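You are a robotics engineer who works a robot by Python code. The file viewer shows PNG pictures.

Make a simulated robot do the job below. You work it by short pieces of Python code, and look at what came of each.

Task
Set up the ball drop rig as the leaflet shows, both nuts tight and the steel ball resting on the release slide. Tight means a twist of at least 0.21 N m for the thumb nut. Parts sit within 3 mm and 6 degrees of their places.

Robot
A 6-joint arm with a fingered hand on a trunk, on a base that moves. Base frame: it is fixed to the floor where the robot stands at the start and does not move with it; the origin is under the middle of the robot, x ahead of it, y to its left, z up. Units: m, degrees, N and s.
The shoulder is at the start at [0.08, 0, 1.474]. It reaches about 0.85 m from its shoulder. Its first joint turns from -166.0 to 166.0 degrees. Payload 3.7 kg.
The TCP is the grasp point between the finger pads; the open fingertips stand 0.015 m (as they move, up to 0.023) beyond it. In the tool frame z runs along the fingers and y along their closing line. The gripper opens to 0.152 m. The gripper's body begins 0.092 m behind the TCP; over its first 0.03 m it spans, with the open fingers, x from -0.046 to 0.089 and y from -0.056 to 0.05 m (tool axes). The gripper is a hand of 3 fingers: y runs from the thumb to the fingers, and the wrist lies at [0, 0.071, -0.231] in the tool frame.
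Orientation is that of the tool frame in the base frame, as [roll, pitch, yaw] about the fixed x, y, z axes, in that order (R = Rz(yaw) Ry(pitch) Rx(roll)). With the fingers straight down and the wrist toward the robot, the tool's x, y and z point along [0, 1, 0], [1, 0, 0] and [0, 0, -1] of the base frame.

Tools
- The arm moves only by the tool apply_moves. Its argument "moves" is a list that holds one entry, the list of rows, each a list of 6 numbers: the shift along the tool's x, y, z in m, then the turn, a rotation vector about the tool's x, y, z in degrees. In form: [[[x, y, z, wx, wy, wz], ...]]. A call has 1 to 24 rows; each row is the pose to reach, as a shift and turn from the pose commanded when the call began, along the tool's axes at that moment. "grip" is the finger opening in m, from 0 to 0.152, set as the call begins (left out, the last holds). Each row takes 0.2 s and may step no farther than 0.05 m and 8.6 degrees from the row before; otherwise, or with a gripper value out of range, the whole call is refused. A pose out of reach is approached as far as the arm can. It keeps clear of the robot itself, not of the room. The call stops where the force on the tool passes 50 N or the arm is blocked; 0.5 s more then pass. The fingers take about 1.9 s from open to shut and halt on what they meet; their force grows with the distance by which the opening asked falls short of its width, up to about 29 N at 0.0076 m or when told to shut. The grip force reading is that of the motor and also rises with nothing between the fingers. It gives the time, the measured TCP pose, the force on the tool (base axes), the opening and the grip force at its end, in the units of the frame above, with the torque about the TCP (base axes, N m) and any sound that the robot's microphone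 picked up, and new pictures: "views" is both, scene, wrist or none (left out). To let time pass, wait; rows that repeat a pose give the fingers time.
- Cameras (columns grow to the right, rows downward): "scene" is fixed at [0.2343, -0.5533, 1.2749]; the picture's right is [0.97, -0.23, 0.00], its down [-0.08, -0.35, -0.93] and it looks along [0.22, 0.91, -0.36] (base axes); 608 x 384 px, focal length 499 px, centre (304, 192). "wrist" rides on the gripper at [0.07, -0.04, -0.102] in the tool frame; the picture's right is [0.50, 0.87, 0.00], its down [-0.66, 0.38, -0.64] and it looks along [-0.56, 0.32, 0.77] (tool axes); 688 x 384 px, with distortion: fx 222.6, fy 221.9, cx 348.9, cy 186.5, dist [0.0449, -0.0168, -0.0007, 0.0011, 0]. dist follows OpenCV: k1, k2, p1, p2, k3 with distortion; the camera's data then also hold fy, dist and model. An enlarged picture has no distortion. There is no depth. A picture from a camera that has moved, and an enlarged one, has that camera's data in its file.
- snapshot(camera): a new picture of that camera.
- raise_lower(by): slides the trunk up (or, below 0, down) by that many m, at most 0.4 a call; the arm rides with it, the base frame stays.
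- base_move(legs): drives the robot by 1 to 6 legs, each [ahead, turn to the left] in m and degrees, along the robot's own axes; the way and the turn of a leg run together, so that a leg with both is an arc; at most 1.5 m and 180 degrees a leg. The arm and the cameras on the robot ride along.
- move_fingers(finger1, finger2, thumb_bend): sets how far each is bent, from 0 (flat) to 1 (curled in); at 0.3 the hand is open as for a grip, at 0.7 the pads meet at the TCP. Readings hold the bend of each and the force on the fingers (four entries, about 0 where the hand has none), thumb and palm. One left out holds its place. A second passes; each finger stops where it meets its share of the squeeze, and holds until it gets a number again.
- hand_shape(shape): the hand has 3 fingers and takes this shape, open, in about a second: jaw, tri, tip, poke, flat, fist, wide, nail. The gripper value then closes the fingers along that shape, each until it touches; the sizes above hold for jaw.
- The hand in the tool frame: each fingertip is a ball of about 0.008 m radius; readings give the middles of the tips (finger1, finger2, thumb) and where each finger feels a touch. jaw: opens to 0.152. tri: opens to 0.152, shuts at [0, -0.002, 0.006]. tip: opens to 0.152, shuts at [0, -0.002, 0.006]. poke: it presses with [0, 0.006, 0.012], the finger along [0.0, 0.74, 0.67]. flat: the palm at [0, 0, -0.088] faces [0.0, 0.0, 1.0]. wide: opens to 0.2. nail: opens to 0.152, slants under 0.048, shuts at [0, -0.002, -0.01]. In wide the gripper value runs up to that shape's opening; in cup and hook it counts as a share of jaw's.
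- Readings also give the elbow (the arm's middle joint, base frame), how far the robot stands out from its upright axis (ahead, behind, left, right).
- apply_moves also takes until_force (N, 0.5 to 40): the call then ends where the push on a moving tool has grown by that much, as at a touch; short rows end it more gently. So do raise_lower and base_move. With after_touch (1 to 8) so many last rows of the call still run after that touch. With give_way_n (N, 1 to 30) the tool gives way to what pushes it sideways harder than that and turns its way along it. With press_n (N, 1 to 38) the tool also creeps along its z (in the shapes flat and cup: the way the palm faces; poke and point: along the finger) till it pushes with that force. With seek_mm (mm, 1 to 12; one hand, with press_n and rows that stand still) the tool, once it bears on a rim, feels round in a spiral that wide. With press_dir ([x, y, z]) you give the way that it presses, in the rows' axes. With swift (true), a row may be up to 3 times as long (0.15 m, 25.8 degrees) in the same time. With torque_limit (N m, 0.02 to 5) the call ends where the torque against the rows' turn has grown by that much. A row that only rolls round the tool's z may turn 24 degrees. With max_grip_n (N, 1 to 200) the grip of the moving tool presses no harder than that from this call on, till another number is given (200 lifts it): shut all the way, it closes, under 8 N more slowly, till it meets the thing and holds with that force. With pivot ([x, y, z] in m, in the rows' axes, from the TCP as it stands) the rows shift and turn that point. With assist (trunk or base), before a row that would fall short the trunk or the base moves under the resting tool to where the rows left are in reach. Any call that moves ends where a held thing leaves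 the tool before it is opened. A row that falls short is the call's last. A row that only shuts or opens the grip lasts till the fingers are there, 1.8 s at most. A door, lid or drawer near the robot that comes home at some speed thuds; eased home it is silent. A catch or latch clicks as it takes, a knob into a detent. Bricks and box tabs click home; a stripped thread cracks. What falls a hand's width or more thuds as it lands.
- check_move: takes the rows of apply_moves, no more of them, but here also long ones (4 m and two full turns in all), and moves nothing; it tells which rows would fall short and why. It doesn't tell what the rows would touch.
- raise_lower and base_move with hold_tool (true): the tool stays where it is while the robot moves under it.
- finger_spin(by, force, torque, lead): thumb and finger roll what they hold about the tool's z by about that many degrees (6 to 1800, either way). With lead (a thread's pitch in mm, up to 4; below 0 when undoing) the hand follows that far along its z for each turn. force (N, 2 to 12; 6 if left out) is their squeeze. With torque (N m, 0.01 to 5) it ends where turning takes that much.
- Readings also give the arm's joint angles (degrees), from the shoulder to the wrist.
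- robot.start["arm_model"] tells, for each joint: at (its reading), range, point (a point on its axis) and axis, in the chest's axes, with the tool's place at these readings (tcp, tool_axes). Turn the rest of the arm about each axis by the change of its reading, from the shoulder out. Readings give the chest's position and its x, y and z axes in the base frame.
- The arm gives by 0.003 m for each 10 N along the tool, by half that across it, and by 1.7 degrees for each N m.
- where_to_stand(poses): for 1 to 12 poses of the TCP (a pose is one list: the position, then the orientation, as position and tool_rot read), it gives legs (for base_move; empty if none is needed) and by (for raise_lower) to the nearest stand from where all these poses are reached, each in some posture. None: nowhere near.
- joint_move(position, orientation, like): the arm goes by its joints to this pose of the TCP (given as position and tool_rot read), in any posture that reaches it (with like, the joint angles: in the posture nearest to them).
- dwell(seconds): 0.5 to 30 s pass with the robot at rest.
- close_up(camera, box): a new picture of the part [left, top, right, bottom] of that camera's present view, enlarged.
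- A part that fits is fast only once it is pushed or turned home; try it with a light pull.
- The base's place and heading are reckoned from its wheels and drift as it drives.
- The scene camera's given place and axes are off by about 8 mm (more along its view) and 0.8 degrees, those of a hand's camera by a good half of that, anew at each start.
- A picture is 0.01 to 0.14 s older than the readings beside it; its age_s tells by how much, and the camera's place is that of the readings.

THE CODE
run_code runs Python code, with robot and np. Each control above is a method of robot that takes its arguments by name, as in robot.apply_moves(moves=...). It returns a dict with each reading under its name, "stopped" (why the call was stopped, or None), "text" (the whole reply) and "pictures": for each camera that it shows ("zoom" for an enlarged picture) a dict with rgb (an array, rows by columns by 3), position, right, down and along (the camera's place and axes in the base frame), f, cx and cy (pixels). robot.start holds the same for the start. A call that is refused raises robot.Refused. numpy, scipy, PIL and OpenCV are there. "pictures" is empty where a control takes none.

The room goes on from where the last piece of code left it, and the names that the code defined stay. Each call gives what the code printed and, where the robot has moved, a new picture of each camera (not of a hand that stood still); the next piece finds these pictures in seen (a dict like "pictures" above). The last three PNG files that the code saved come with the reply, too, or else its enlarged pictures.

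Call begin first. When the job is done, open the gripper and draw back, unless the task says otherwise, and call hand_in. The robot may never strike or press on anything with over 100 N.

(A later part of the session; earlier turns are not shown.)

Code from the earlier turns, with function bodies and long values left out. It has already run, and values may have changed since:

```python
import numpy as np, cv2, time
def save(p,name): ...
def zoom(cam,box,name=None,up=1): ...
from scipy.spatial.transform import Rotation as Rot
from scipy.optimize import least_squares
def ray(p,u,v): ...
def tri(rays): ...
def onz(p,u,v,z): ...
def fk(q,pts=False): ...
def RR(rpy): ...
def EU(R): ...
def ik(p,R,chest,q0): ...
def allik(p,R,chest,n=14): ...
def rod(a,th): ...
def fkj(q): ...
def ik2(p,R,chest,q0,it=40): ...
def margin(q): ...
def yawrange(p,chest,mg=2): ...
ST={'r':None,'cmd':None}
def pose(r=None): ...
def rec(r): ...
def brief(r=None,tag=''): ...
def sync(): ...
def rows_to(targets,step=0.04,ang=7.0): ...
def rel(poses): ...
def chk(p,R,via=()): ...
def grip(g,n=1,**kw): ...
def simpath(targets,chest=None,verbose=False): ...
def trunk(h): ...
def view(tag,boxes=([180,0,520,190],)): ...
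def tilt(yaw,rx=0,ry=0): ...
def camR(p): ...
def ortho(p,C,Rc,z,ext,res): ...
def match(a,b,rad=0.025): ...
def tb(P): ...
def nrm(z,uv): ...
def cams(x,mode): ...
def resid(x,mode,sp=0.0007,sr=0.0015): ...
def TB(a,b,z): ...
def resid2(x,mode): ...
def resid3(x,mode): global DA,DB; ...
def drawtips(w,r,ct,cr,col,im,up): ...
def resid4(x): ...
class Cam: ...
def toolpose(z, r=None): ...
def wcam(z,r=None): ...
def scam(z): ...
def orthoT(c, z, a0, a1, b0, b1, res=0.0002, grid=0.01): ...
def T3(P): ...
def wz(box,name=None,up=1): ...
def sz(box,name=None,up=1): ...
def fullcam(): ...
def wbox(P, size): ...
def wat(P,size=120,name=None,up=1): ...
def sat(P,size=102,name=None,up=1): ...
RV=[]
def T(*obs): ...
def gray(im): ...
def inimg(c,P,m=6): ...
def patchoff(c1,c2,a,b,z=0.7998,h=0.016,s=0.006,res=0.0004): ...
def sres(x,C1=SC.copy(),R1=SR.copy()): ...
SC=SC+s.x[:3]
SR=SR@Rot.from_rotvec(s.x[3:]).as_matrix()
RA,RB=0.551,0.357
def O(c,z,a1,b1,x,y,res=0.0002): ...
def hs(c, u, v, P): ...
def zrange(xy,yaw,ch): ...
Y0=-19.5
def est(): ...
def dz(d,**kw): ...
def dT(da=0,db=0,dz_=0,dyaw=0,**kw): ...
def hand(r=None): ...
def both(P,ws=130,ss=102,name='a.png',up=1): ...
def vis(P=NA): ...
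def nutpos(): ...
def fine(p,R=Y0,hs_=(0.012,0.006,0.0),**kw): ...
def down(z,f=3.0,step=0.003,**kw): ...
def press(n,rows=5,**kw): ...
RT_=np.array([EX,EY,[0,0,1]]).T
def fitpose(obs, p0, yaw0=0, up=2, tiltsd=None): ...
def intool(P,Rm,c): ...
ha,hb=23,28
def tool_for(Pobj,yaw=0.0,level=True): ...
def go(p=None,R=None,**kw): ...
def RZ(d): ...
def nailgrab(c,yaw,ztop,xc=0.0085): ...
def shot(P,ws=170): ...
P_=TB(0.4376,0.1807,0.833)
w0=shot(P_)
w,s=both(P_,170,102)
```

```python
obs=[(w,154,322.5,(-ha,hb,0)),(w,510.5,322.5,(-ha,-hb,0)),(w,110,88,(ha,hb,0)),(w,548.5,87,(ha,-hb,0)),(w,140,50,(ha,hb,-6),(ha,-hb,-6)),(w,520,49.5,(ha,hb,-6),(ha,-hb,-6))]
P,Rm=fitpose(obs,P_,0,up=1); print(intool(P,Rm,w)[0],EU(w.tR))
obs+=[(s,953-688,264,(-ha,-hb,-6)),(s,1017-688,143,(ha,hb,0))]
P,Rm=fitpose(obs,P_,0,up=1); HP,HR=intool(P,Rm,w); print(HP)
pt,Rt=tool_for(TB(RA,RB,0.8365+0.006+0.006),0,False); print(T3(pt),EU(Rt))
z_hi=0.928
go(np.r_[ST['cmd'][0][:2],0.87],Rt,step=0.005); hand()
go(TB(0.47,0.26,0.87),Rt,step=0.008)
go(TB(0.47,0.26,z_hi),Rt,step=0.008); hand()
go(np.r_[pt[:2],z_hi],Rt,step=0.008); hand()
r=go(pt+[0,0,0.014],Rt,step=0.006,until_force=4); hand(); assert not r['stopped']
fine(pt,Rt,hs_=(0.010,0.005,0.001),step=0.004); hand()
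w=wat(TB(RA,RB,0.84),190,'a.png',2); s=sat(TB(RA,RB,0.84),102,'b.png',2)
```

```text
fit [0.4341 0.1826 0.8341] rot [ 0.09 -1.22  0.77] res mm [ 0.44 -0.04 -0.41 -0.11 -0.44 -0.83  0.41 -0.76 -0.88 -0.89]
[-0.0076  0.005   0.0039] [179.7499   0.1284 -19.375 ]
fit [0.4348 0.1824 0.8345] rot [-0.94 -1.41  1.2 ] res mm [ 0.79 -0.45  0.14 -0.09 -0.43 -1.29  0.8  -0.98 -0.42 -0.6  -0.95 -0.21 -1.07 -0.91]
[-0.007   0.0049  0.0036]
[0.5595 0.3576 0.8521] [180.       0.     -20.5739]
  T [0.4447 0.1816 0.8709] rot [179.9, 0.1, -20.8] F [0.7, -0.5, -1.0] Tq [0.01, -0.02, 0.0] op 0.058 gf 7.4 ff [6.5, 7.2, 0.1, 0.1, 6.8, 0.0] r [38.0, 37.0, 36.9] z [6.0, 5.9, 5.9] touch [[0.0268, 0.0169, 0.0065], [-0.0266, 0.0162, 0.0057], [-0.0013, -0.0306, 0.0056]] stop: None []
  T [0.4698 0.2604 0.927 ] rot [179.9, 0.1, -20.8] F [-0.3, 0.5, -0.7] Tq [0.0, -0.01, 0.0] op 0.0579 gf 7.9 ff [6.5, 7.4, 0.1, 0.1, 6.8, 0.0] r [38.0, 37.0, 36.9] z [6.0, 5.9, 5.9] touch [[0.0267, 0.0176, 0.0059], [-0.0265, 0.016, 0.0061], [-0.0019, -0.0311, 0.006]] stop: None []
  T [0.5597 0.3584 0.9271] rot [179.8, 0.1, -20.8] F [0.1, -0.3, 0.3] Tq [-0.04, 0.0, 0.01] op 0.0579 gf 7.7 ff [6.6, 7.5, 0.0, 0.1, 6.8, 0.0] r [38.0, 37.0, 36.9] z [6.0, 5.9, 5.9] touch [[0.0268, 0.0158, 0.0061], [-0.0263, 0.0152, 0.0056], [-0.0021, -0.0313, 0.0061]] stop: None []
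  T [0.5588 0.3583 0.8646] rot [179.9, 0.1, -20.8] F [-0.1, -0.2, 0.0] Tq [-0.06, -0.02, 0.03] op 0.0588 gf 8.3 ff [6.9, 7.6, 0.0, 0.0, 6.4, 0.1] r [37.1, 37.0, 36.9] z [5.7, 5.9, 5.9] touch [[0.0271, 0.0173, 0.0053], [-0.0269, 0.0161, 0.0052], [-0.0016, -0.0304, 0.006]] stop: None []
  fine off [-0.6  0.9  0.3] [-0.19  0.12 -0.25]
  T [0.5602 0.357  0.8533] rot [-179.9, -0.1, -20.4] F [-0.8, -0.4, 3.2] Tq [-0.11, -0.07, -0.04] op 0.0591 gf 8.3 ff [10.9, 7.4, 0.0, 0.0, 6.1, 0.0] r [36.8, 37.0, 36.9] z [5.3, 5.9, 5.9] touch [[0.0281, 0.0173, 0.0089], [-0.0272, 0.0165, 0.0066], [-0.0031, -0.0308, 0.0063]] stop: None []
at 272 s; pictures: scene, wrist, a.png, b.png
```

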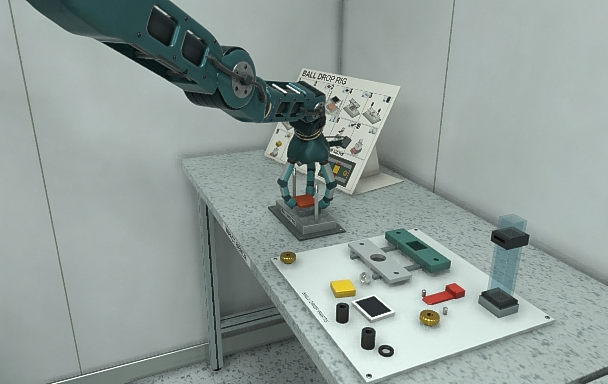

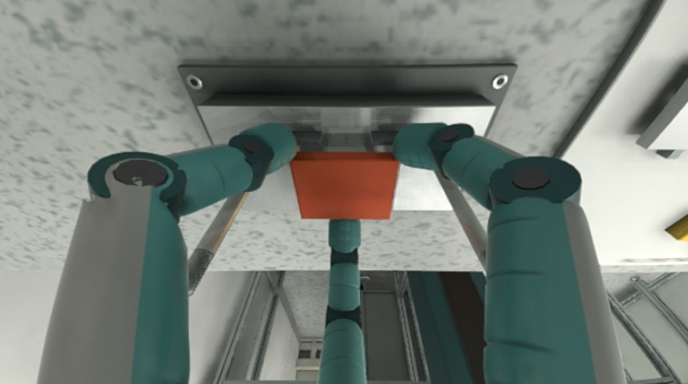

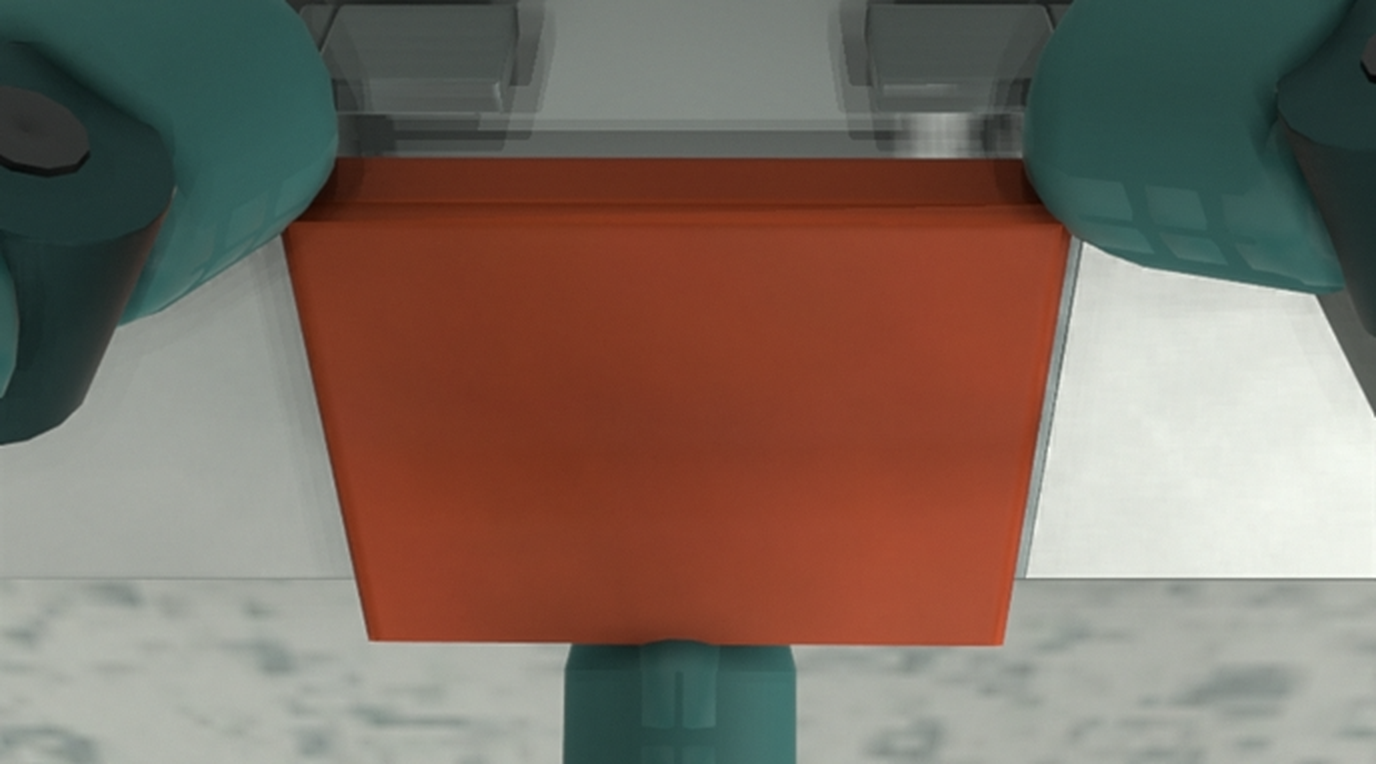

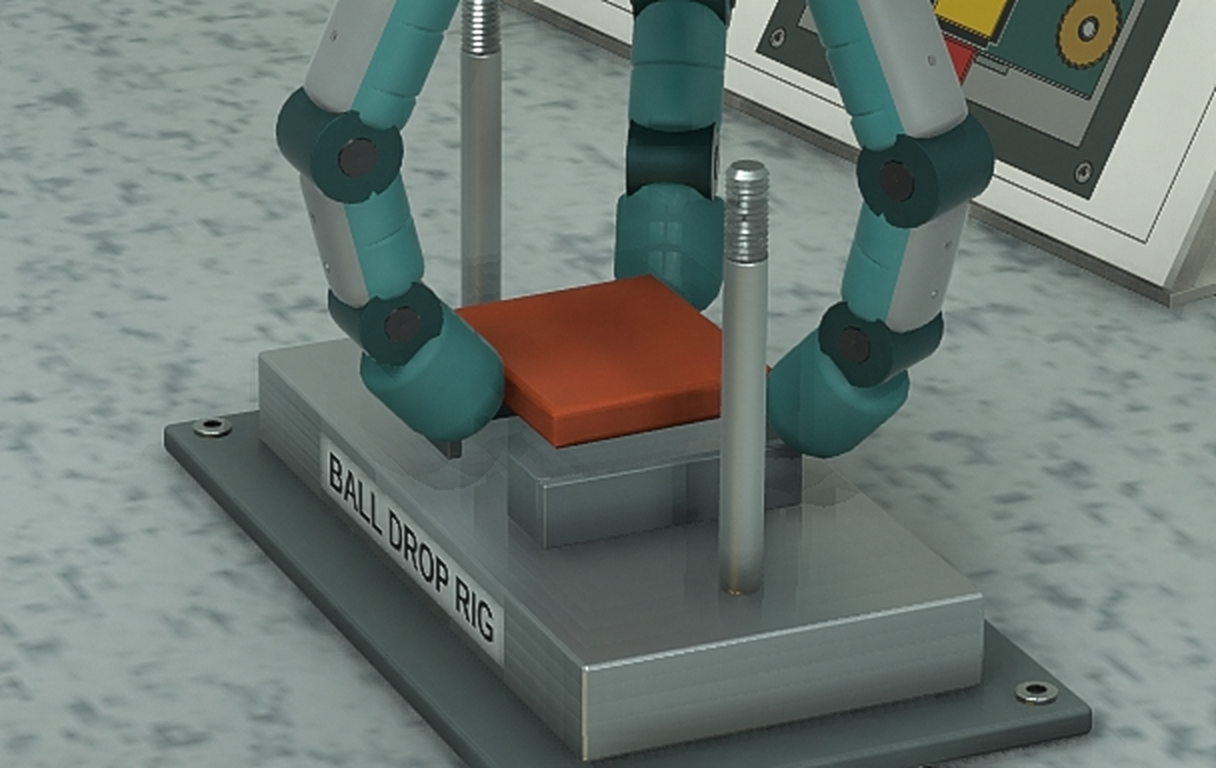

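```python
dz(0.002,step=0.002,hold=2); hand()
a=RV[0][0]
def darkblob(c,P,rad=0.0028):
    u,v=c.proj(P); rp=rad*c.z['f']/((P-c.C)@c.R[:,2]); g=gray(c.rgb)
    for k in range(4):
        yy,xx=np.mgrid[:g.shape[0],:g.shape[1]]; m=((xx+.5-u)**2+(yy+.5-v)**2)<rp**2
        lo,hi=g[m].min(),np.percentile(g[m],85); wt=np.clip((lo+0.5*(hi-lo))-g,0,None)*m
        u,v=((xx+.5)*wt).sum()/wt.sum(),((yy+.5)*wt).sum()/wt.sum()
    return u,v
SCR={}
for nm,P in (('FR',TB(0.598,0.2695,0.807)),('FL',TB(0.598,0.4445,0.807))):
    uv=darkblob(a,P); SCR[nm]=a.onz(*uv,0.807); print(nm,uv,T3(SCR[nm]))
def rigloc(verbose=True):
    # shift of the wrist camera's estimate that puts the two far screws at their places
    cs=[wat(SCR[k],115) for k in('FR','FL')]; uv=[darkblob(c,SCR[k]) for c,k in zip(cs,('FR','FL'))]
    piv=cs[0].tp
    def f(x):
        Rr=RZ(np.degrees(x[3])); e=[]
        for c,k,o in zip(cs,('FR','FL'),uv): e+=list((c.proj(piv+Rr.T@(SCR[k]-piv-x[:3]))-o)*0.12)
        return np.r_[e,x[:3]*1000*0.05]
    x=least_squares(f,np.zeros(4),x_scale=1e-3).x
    if verbose: print('  rigloc mm',(T3(x[:3])*1000).round(2),'yaw',np.degrees(x[3]).round(2))
    def fix(c):
        Rr=RZ(np.degrees(x[3])); d=Cam(c.z,piv+x[:3]+Rr@(c.C-piv),Rr@c.R); d.tp=c.tp+x[:3]; d.tR=Rr@c.tR; return d
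    return fix
def snap(c,P,Q,n=9,rng=6,t0=0.1,t1=0.9):
    # strongest colour edge near the projected segment PQ
    out=[];A=c.proj(P);B=c.proj(Q);d=(B-A)/np.linalg.norm(B-A);nn=np.array([-d[1],d[0]]);im=c.rgb.astype(np.float32)
    ks=np.arange(-rng,rng+.01,0.25)
    for t in np.linspace(t0,t1,n):
        M=A+(B-A)*t; pr=0
        for o in(-2,-1,0,1,2):
            xy=M+o*d+ks[:,None]*nn-0.5; pr=pr+cv2.remap(im,xy[:,:1].astype(np.float32),xy[:,1:].astype(np.float32),cv2.INTER_LINEAR)[:,0]
        g=np.linalg.norm(pr[4:]-pr[:-4],axis=1); i=g.argmax(); lo=max(i-4,0);hi=min(i+5,len(g)); gg=np.clip(g[lo:hi]-0.5*g[i],0,None)
        out.append(M+nn*(ks[2:-2][lo:hi]*gg).sum()/gg.sum())
    return out
def edgefit(cams_edges,P0,R0_,rng=(10,4),tiltsd=None,verbose=True):
    P,Rm=P0.copy(),R0_.copy()
    for rg in rng:
        ob=[]
        for c,A,B,t0,t1 in cams_edges:
            A=np.array(A)/1000.;B=np.array(B)/1000.
            ob+=[(c,uv,A,B) for uv in snap(c,P+Rm@A,P+Rm@B,7,rg,t0,t1)]
        def f(x):
            R2=Rot.from_rotvec(x[3:]).as_matrix()@Rm;e=[]
            for c,uv,A,B in ob:
                a_=c.proj(P+x[:3]+R2@A);b_=c.proj(P+x[:3]+R2@B);d=(b_-a_)/np.linalg.norm(b_-a_); e.append((d[0]*(uv-a_)[1]-d[1]*(uv-a_)[0])*np.linalg.norm(P-c.C)/c.z['f']*1000)
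            if tiltsd: e+=list(np.degrees(R2[:2,2])/tiltsd*0.1)
            return np.array(e)
        s_=least_squares(f,np.zeros(6),loss='soft_l1',f_scale=0.1,x_scale=1e-3); P=P+s_.x[:3];Rm=Rot.from_rotvec(s_.x[3:]).as_matrix()@Rm
    if verbose: print('  edgefit',T3(P).round(4),'rot',np.degrees(Rot.from_matrix(RT_.T@Rm).as_rotvec()).round(2),'res med/max',np.median(np.abs(s_.fun)).round(2),np.abs(s_.fun).max().round(2))
    return P,Rm
def draw(c,segs,col=(255,255,0),im=None,up=2):
    if im is None: im=cv2.resize(c.rgb,None,fx=up,fy=up,interpolation=cv2.INTER_CUBIC)
    for A,B in segs:
        a_=(c.proj(A)*up-.5)*16;b_=(c.proj(B)*up-.5)*16; cv2.line(im,tuple(int(x) for x in a_),tuple(int(x) for x in b_),col,1,cv2.LINE_AA,4)
    return im
def rect(P,Rm,ha,hb,z=0):
    C=[P+Rm@np.array([i*ha,j*hb,z])/1000 for i,j in((-1,-1),(1,-1),(1,1),(-1,1))]; return [(C[i],C[(i+1)%4]) for i in range(4)]
def padedges(w,t=6): return [(w,(-ha,hb,0),(-ha,-hb,0),0.03,0.25),(w,(-ha,hb,0),(-ha,-hb,0),0.75,0.97),(w,(-ha,hb,0),(ha,hb,0),0.05,0.85),(w,(-ha,-hb,0),(ha,-hb,0),0.05,0.85),(w,(ha,hb,-t),(ha,-hb,-t),0.15,0.85)]
fix=rigloc(); w=fix(wat(TB(RA,RB,0.845),190)); s=sat(TB(RA,RB,0.84),102)
P,Rm=edgefit(padedges(w),w.tp+w.tR@np.array([-0.0068,0.0045,0.0045]),RT_@RZ(-0.5),rng=(14,6,3)); HP,HR=intool(P,Rm,w); print(HP)
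PK=TB(0.5511,0.3569,0.8367)
for c,nm in((w,'a.png'),(s,'b.png')):
    im=draw(c,rect(P,Rm,ha,hb)+rect(P,Rm,ha,hb,-6)); save(draw(c,rect(PK,RT_,23.8,28.7)+rect(PK,RT_,26.5,31.5),(0,255,255),im),nm)
```

```text
T [0.561  0.3577 0.8537] rot [-179.8, 0.1, -20.3] F [-0.04, -0.06, -0.2] Tq [-0.01, 0.02, -0.02] op 0.0583 gf 8.1 ff [6.3, 7.8, 0.0, 0.0, 6.5, 0.0] r [38.4, 37.0, 36.9] z [5.5, 5.9, 5.9] touch [[0.0269, 0.0167, 0.0058], [-0.0275, 0.0162, 0.006], [-0.0023, -0.0305, 0.006]] stop: None []
FR (np.float64(527.2234078931073), np.float64(82.08409532043758)) [0.5986 0.2692 0.807 ]
FL (np.float64(142.21043256997456), np.float64(77.83994910941476)) [0.5986 0.4442 0.807 ]
  rigloc mm [ 1.03 -0.61 -0.37] yaw -0.07
  edgefit [0.5534 0.3567 0.8502] rot [ 0.17 -0.51  0.01] res med/max 0.01 0.36
[-0.0062  0.0042  0.0027]
at 273 s; pictures: scene, wrist, a.png, b.png
```

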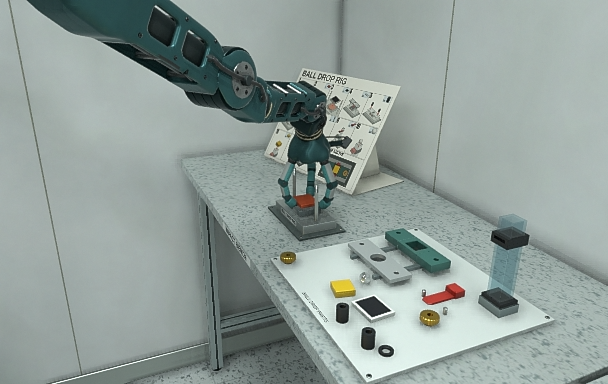

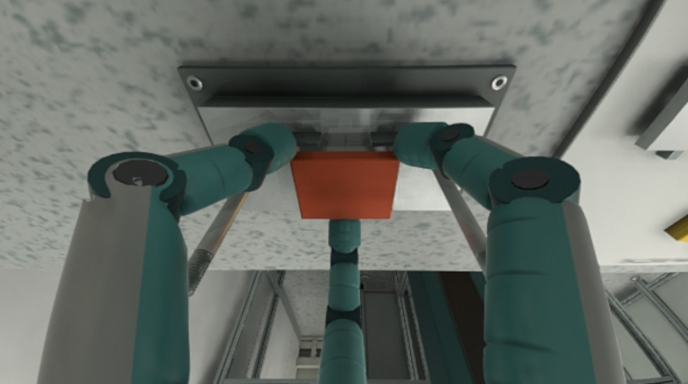

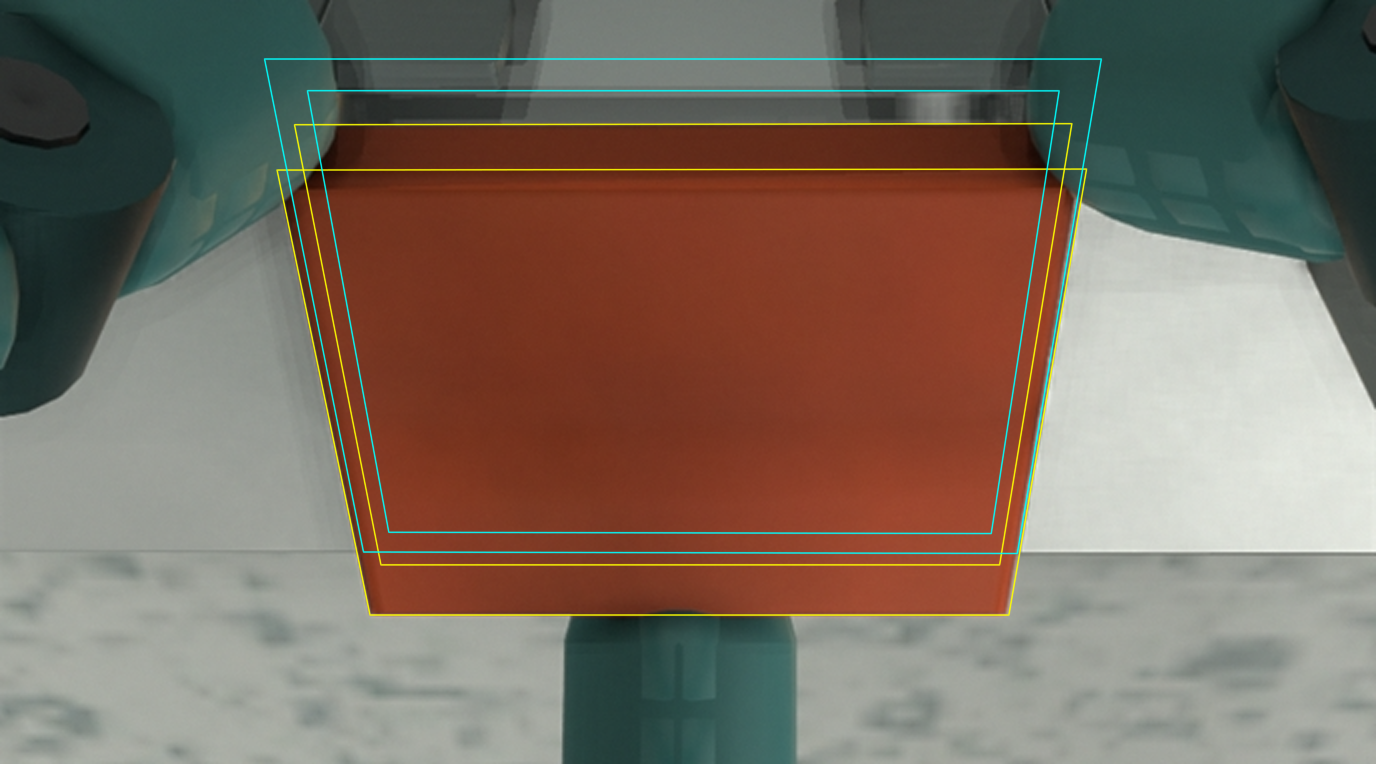

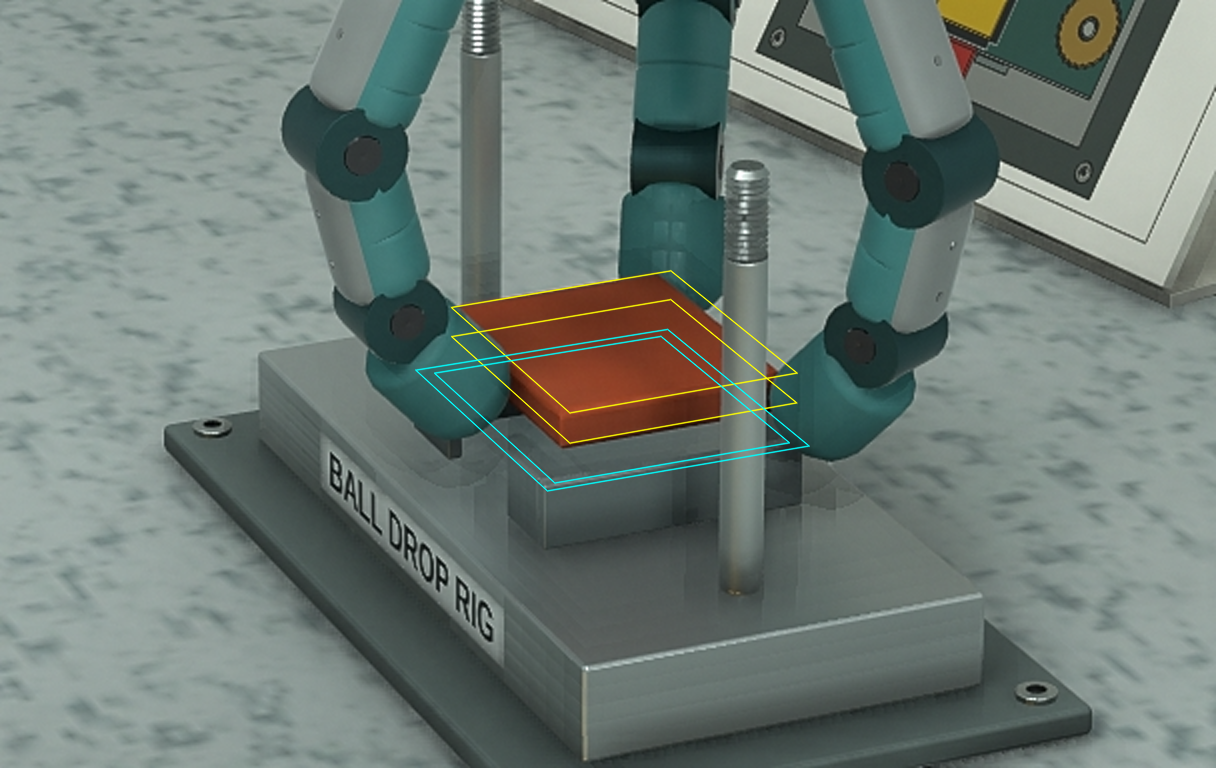

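```python
pts_=[((543,487),(-26.5,-31.5)),((802,443),(26.5,-31.5)),((414,369),(-26.5,31.5))]
d_=np.array([s.proj(PK+RT_@np.array([a_,b_,0])/1000)-np.array(uv)/2 for uv,(a_,b_) in pts_]); print(d_)
k_=((PK-SC)@SR[:,2])/s.z['f']; SOFF=SR@np.r_[d_.mean(0)*k_,0]; print(SOFF)
def srig(P,size=102,name=None,up=1):
    c=sat(P,size,name,up); c.C=c.C+SOFF; return c
def redness(c):
    d=Cam(c.z,c.C,c.R); im=c.rgb.astype(np.float32); g=np.clip((im[...,0]-im[...,1])/(im.sum(2)+30)*900,0,255); d.rgb=np.dstack([g,g,g]).astype(np.uint8); return d
def padfit():
    global HP,HR,w,s
    fix=rigloc(); w=fix(wat(TB(RA,RB,0.845),190)); s=srig(TB(RA,RB,0.84),102); sr_=redness(s)
    E=padedges(redness(w))+[(sr_,(-ha,-hb,-6),(ha,-hb,-6),0.1,0.6),(sr_,(-ha,hb,0),(ha,hb,0),0.2,0.8),(sr_,(ha,hb,0),(ha,-hb,0),0.1,0.4),(sr_,(-ha,-hb,-6),(-ha,hb,-6),0.05,0.3)]
    P,Rm=edgefit(E,w.tp+w.tR@HP,w.tR@HR,rng=(8,4,3)); HP,HR=intool(P,Rm,w); print('  HP',HP,'offset from pocket',(T3(P-PK)*1000).round(2))
    return P,Rm
P,Rm=padfit()
for c,nm in((s,'b.png'),):
    im=draw(c,rect(P,Rm,ha,hb)+rect(P,Rm,ha,hb,-6)); save(draw(c,rect(PK,RT_,23.8,28.7)+rect(PK,RT_,26.5,31.5),(0,255,255),im),nm)
```

```text
[[2.2382 1.988 ]
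 [3.5818 1.5266]
 [0.9349 0.5941]]
[ 0.0008 -0.0004 -0.0005]
  rigloc mm [ 1.03 -0.61 -0.37] yaw -0.06
  edgefit [0.5524 0.3568 0.8488] rot [0.54 0.55 0.05] res med/max 0.09 0.33
  HP [-0.0072  0.0046  0.004 ] offset from pocket [ 1.34 -0.05 12.14]
at 273 s; pictures: b.png
```

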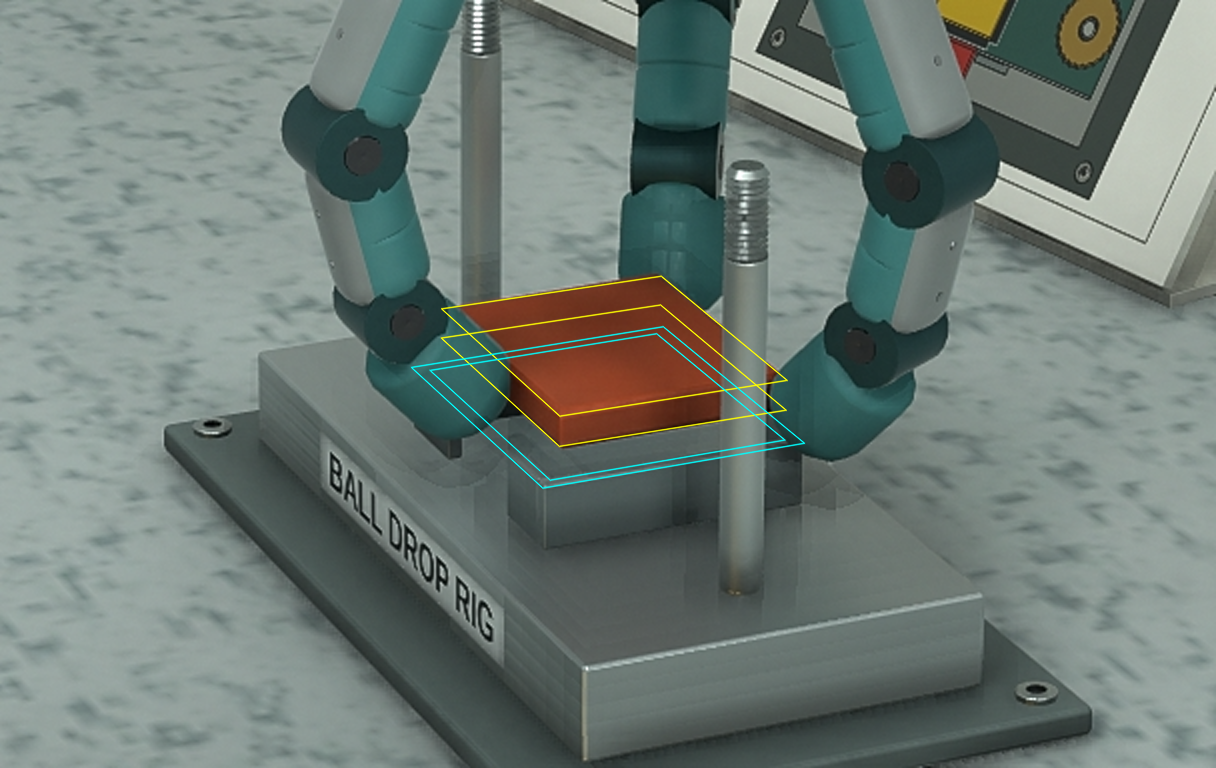

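```python
def moveobj(Pc,Rc,Pd,Rd,**kw):
    # move the tool so that a held thing goes from pose (Pc,Rc) to (Pd,Rd)
    pc,Rcm=ST['cmd']; D=Rd@Rc.T
    return go(Pd+D@(pc-Pc),D@Rcm,**kw)
Rd=RT_@Rot.from_euler('y',-11,degrees=True).as_matrix(); Pd=PK+TB(-0.001,0,0.005)
r=moveobj(P,Rm,Pd+[0,0,0.008],Rd,step=0.002,ang=1.5,until_force=3,hold=2); hand()
P,Rm=padfit()
im=draw(s,rect(P,Rm,ha,hb)+rect(P,Rm,ha,hb,-6)); save(draw(s,rect(PK,RT_,23.8,28.7),(0,255,255),im),'b.png')
im=draw(w,rect(P,Rm,ha,hb)+rect(P,Rm,ha,hb,-6)); save(draw(w,rect(PK,RT_,23.8,28.7)+rect(PK,RT_,26.5,31.5),(0,255,255),im),'a.png')
```

```text
T [0.5571 0.358  0.8564] rot [-174.5, -10.1, -20.8] F [-0.12, -0.27, -0.18] Tq [0.0, 0.02, 0.04] op 0.0584 gf 8.3 ff [6.4, 7.8, 0.1, 0.1, 6.6, 0.1] r [38.4, 37.0, 36.9] z [5.5, 5.9, 5.9] touch [[0.0268, 0.0164, 0.0056], [-0.027, 0.0168, 0.0059], [-0.0016, -0.0309, 0.0066]] stop: None []
  rigloc mm [ 0.14 -0.83 -0.85] yaw 0.01
  edgefit [0.5492 0.3569 0.8493] rot [ -0.12 -10.72   0.22] res med/max 0.12 0.38
  HP [-0.0072  0.0045  0.0041] offset from pocket [-1.89  0.   12.57]
at 276 s; pictures: scene, wrist, b.png, a.png
```

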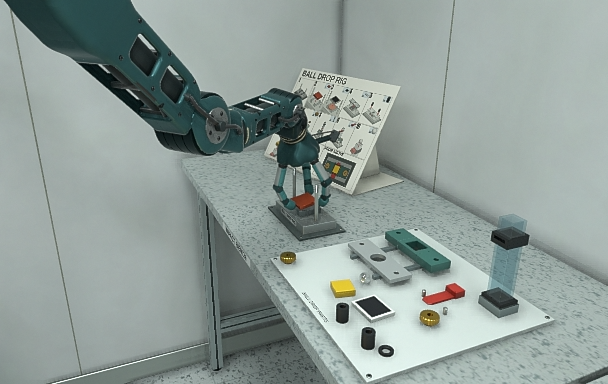

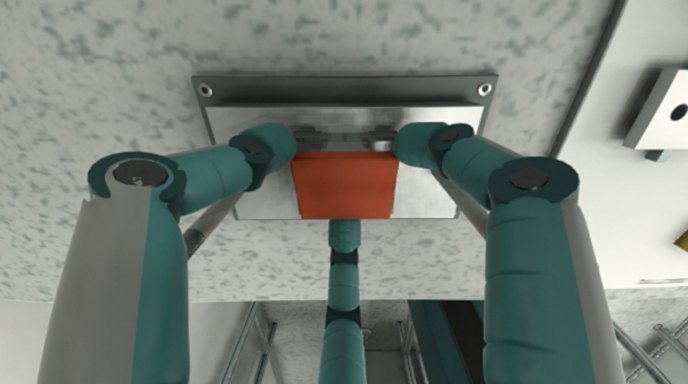

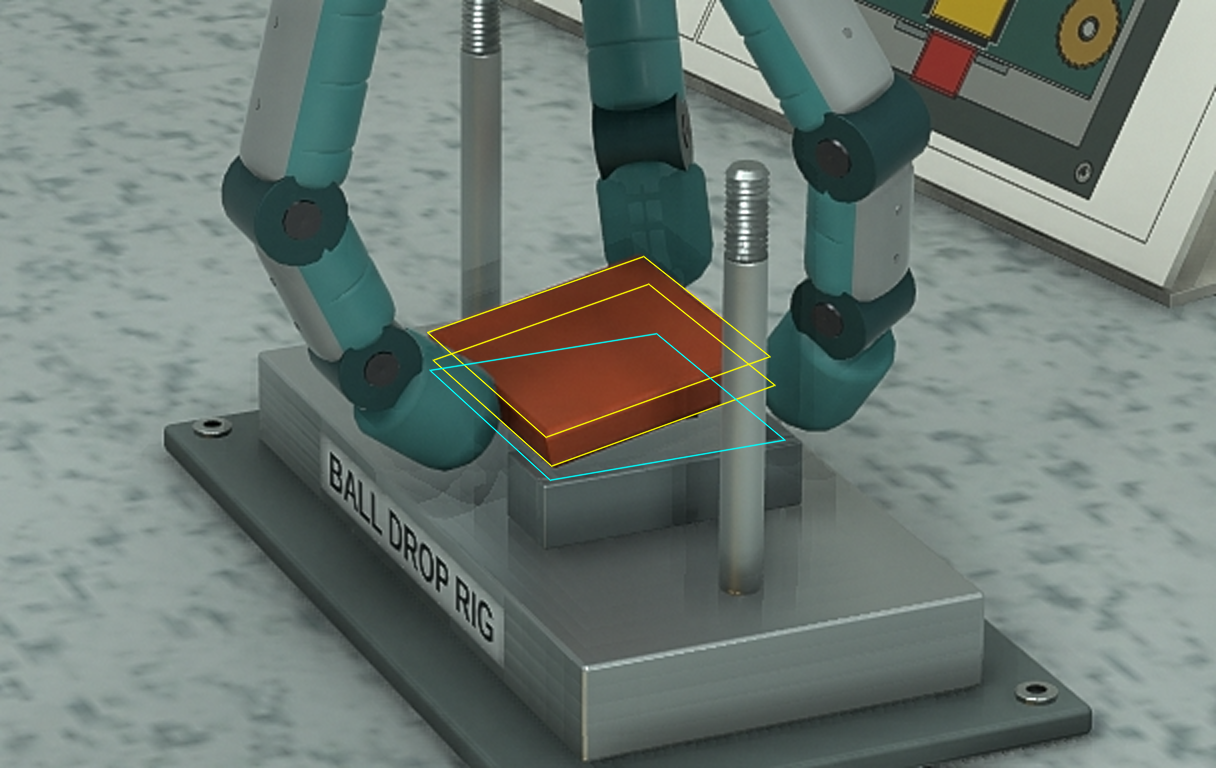

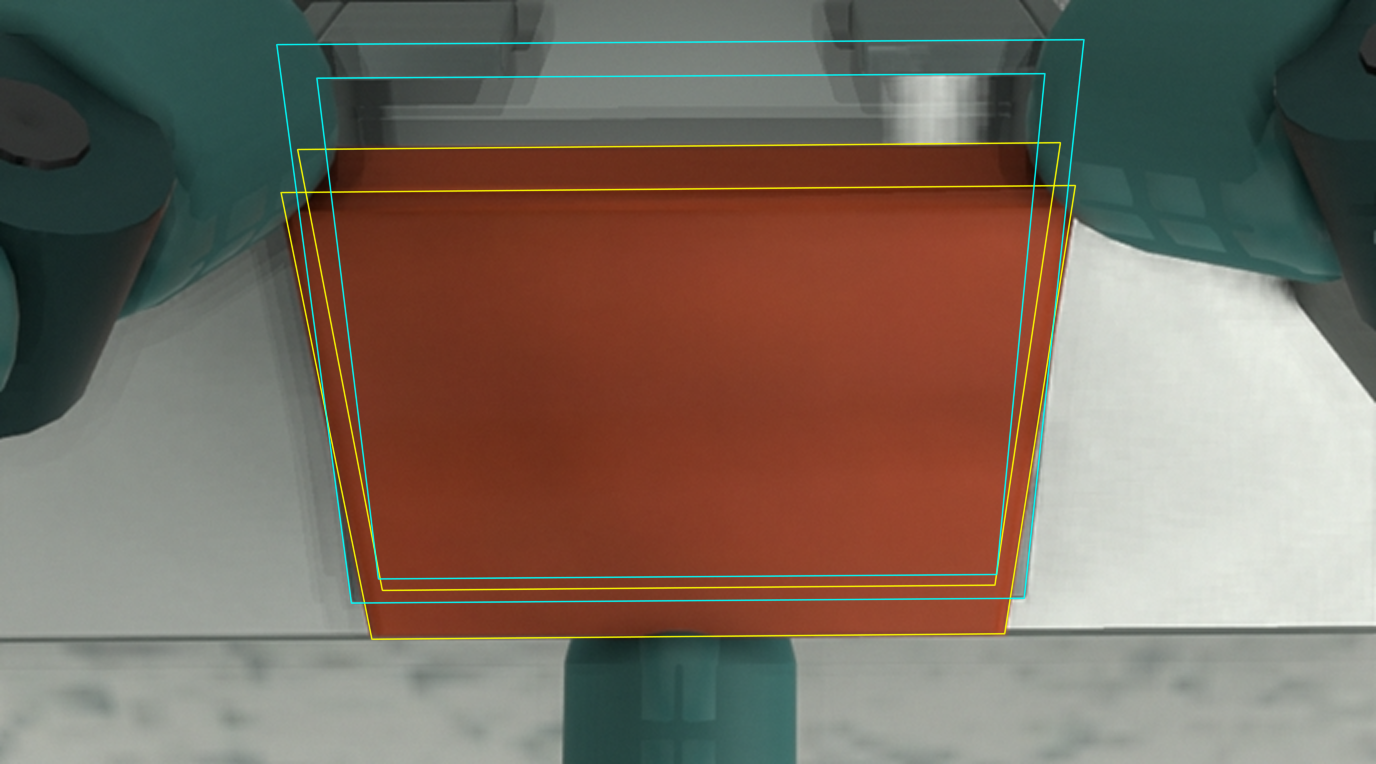

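```python
dT(0.0012,0,0,dyaw=-0.15,hold=2)
r=down(ST['cmd'][0][2]-0.008,f=1.5,step=0.001); hand()
P,Rm=padfit()
im=draw(s,rect(PK,RT_,23.8,28.7),(0,255,255)); save(im,'b.png'); save(cv2.resize(w.rgb,None,fx=2,fy=2),'a.png')
```

```text
[go] stopped in row 6: the force on the tool changed by as much as was asked; the commanded pose now lies on the row's line, as far along as the tool got []
  T [0.5573 0.3574 0.8532] rot [-174.5, -10.0, -21.3] F [0.4, -0.9, 0.8] Tq [0.01, 0.06, 0.01] op 0.0586 gf 7.7 ff [6.3, 7.7, 0.0, 0.0, 6.4, 0.0] r [38.4, 37.0, 36.9] z [5.5, 5.9, 5.9] touch [[0.0271, 0.0168, 0.006], [-0.0279, 0.0166, 0.0059], [-0.0028, -0.0305, 0.0059]] stop: stopped in row 6: the force on the tool changed by as much as was asked; the commanded pose now lies on the row's line, as far along as the tool got []
  rigloc mm [ 1.07 -0.88 -1.44] yaw 0.03
  edgefit [0.5505 0.3573 0.8475] rot [  0.32 -10.23  -0.11] res med/max 0.13 0.32
  HP [-0.0071  0.0046  0.0039] offset from pocket [-0.6   0.4  10.77]
at 279 s; pictures: scene, wrist, b.png, a.png
```

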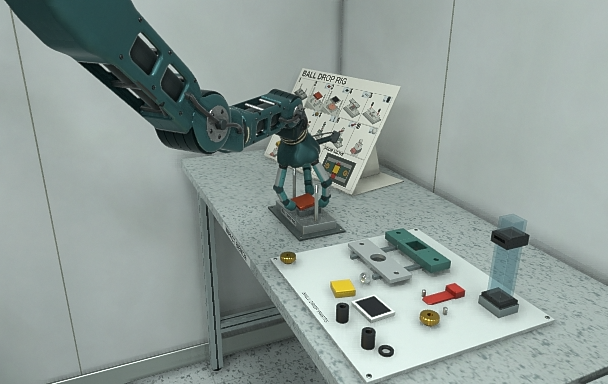

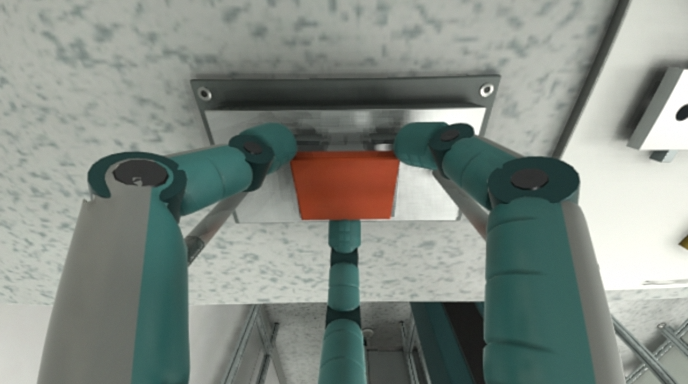

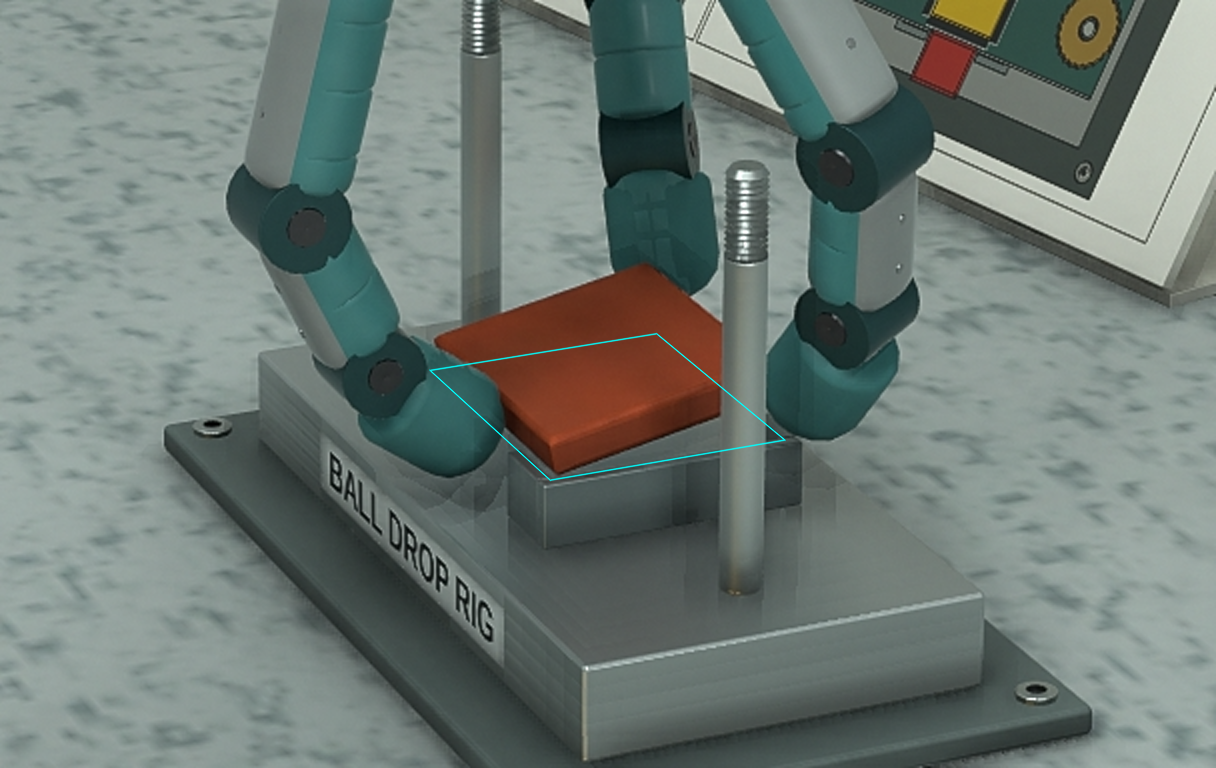

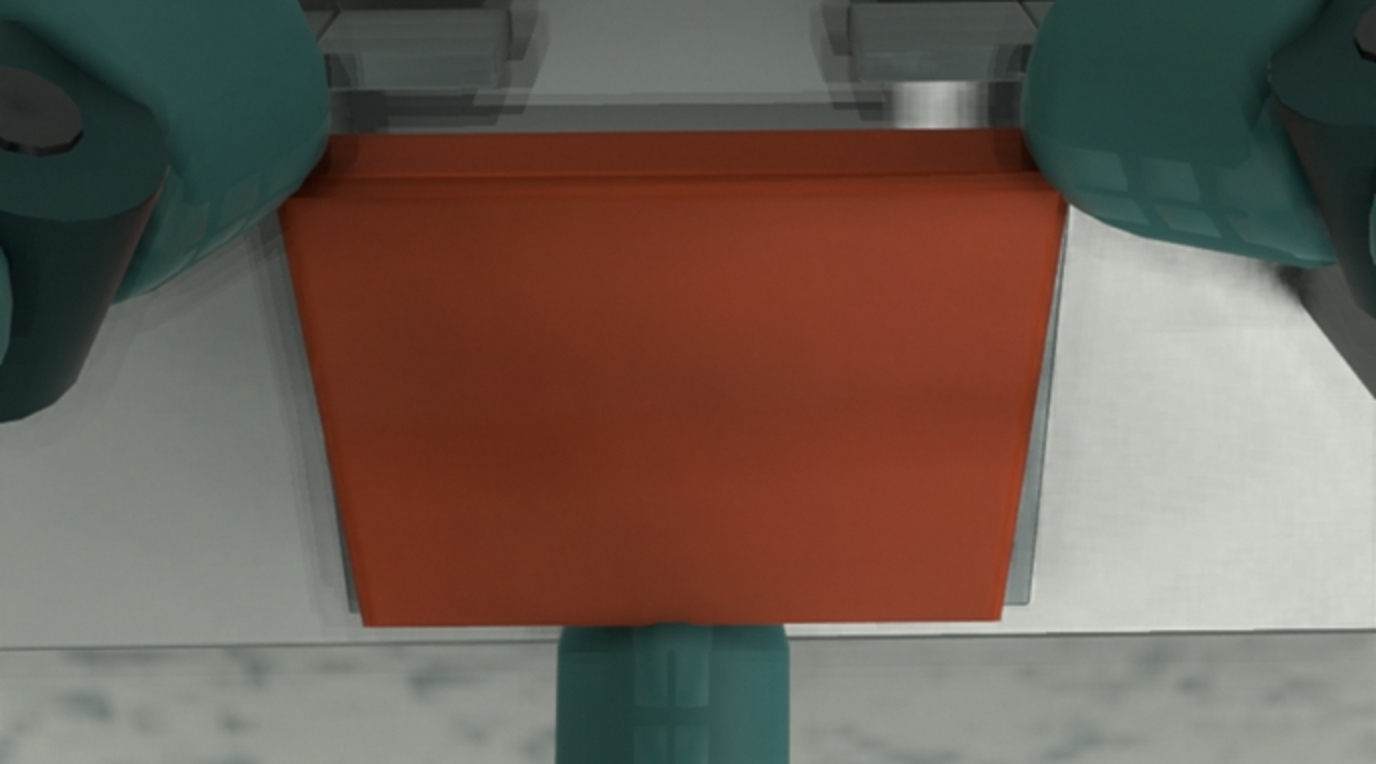

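```python
dT(0,-0.0007,0.0008,hold=2)
r=down(ST['cmd'][0][2]-0.0075,f=1.5,step=0.001); hand()
P,Rm=padfit()
im=draw(s,rect(PK,RT_,23.8,28.7),(0,255,255)); save(im,'b.png'); save(cv2.resize(w.rgb,None,fx=2,fy=2),'a.png')
```

```text
[go] stopped in row 8: the force on the tool changed by as much as was asked; the commanded pose now lies on the row's line, as far along as the tool got []
  T [0.5571 0.3561 0.848 ] rot [-174.5, -10.1, -21.3] F [0.6, -0.4, 0.6] Tq [-0.06, -0.02, 0.02] op 0.0586 gf 7.7 ff [6.9, 8.0, 0.1, 0.1, 6.4, 0.1] r [36.4, 37.0, 36.9] z [5.7, 5.9, 5.9] touch [[0.0266, 0.0167, 0.0074], [-0.0277, 0.0164, 0.0056], [-0.0016, -0.0317, 0.0059]] stop: stopped in row 8: the force on the tool changed by as much as was asked; the commanded pose now lies on the row's line, as far along as the tool got []
  rigloc mm [ 0.52  0.52 -0.82] yaw 0.0
code54:35: RuntimeWarning: invalid value encountered in divide
  out.append(M+nn*(ks[2:-2][lo:hi]*gg).sum()/gg.sum())
Traceback (most recent call last):
  File "code58", line 3, in <module>
    P,Rm=padfit()
         ~~~~~~^^
  File "code55", line 12, in padfit
    P,Rm=edgefit(E,w.tp+w.tR@HP,w.tR@HR,rng=(8,4,3)); HP,HR=intool(P,Rm,w); print('  HP',HP,'offset from pocket',(T3(P-PK)*1000).round(2))
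         ~~~~~~~^^^^^^^^^^^^^^^^^^^^^^^^^^^^^^^^^^^^
  File "code54", line 50, in edgefit
    s_=least_squares(f,np.zeros(6),loss='soft_l1',f_scale=0.1,x_scale=1e-3); P=P+s_.x[:3];Rm=Rot.from_rotvec(s_.x[3:]).as_matrix()@Rm
ValueError: Residuals are not finite in the initial point.
at 282 s; pictures: scene, wrist, 529_zoom.png, 531_zoom.png, 532_zoom.png
```

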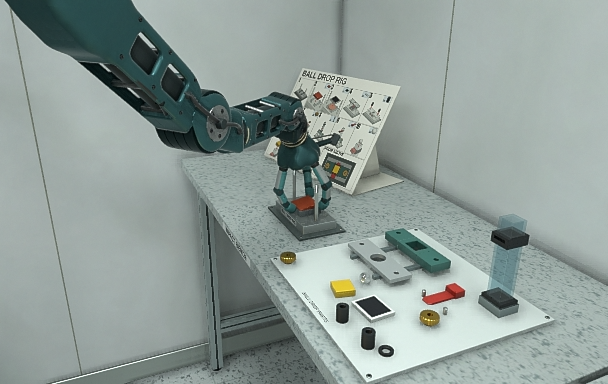

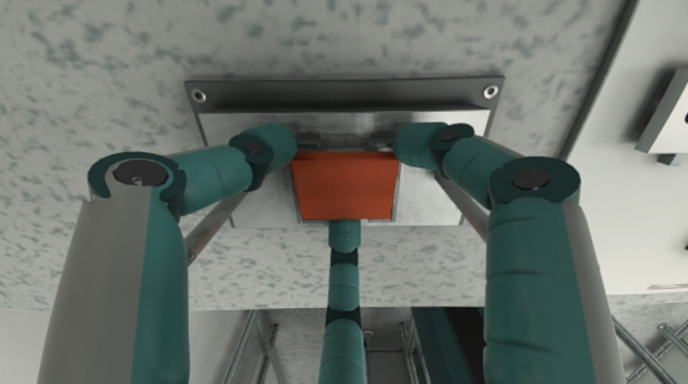

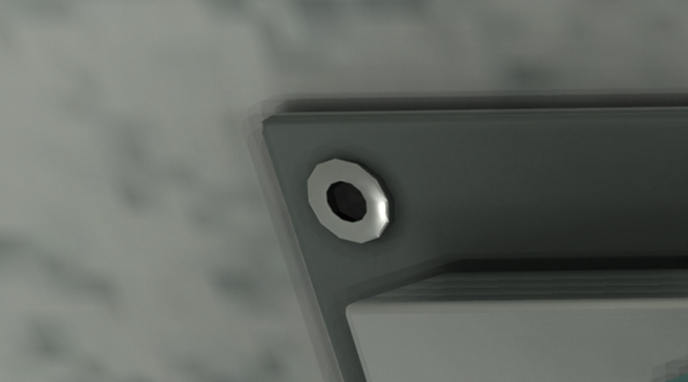

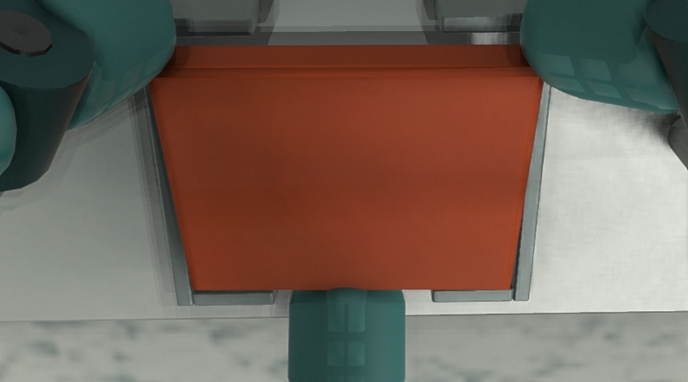

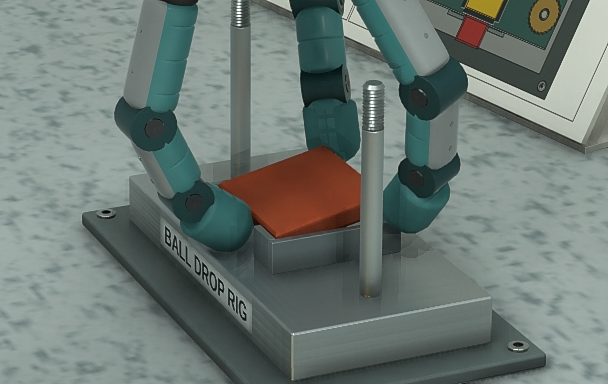

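```python
print(EU(ST['cmd'][1]),T3(ST['cmd'][0])); PLACE_CMD=ST['cmd']
grip(0.070,3); hand()
dz(0.02,step=0.005); hand()
w,s=both(PK,190,102)
```

```text
[-174.4297  -10.1446  -21.3161] [0.5572 0.357  0.8482]
  T [0.5585 0.357  0.8486] rot [-174.5, -10.0, -21.3] F [0.73, 0.13, 1.39] Tq [0.0, 0.09, 0.02] op 0.0692 gf 0.1 ff [0.1, 2.6, 0.0, 0.1, 0.0, 0.0] r [42.0, 43.0, 43.1] z [5.5, 6.2, 6.1] touch [None, [-0.0382, 0.0195, 0.0145], None] stop: None []
  T [0.5568 0.3575 0.8675] rot [-174.5, -10.1, -21.3] F [-0.1, -0.5, 0.4] Tq [0.0, -0.02, 0.02] op 0.0694 gf 0.1 ff [0.0, 0.0, 0.0, 0.0, 0.1, 0.0] r [42.0, 44.0, 43.1] z [5.5, 5.0, 6.1] touch None stop: None []
at 285 s; pictures: scene, wrist, a.png
```

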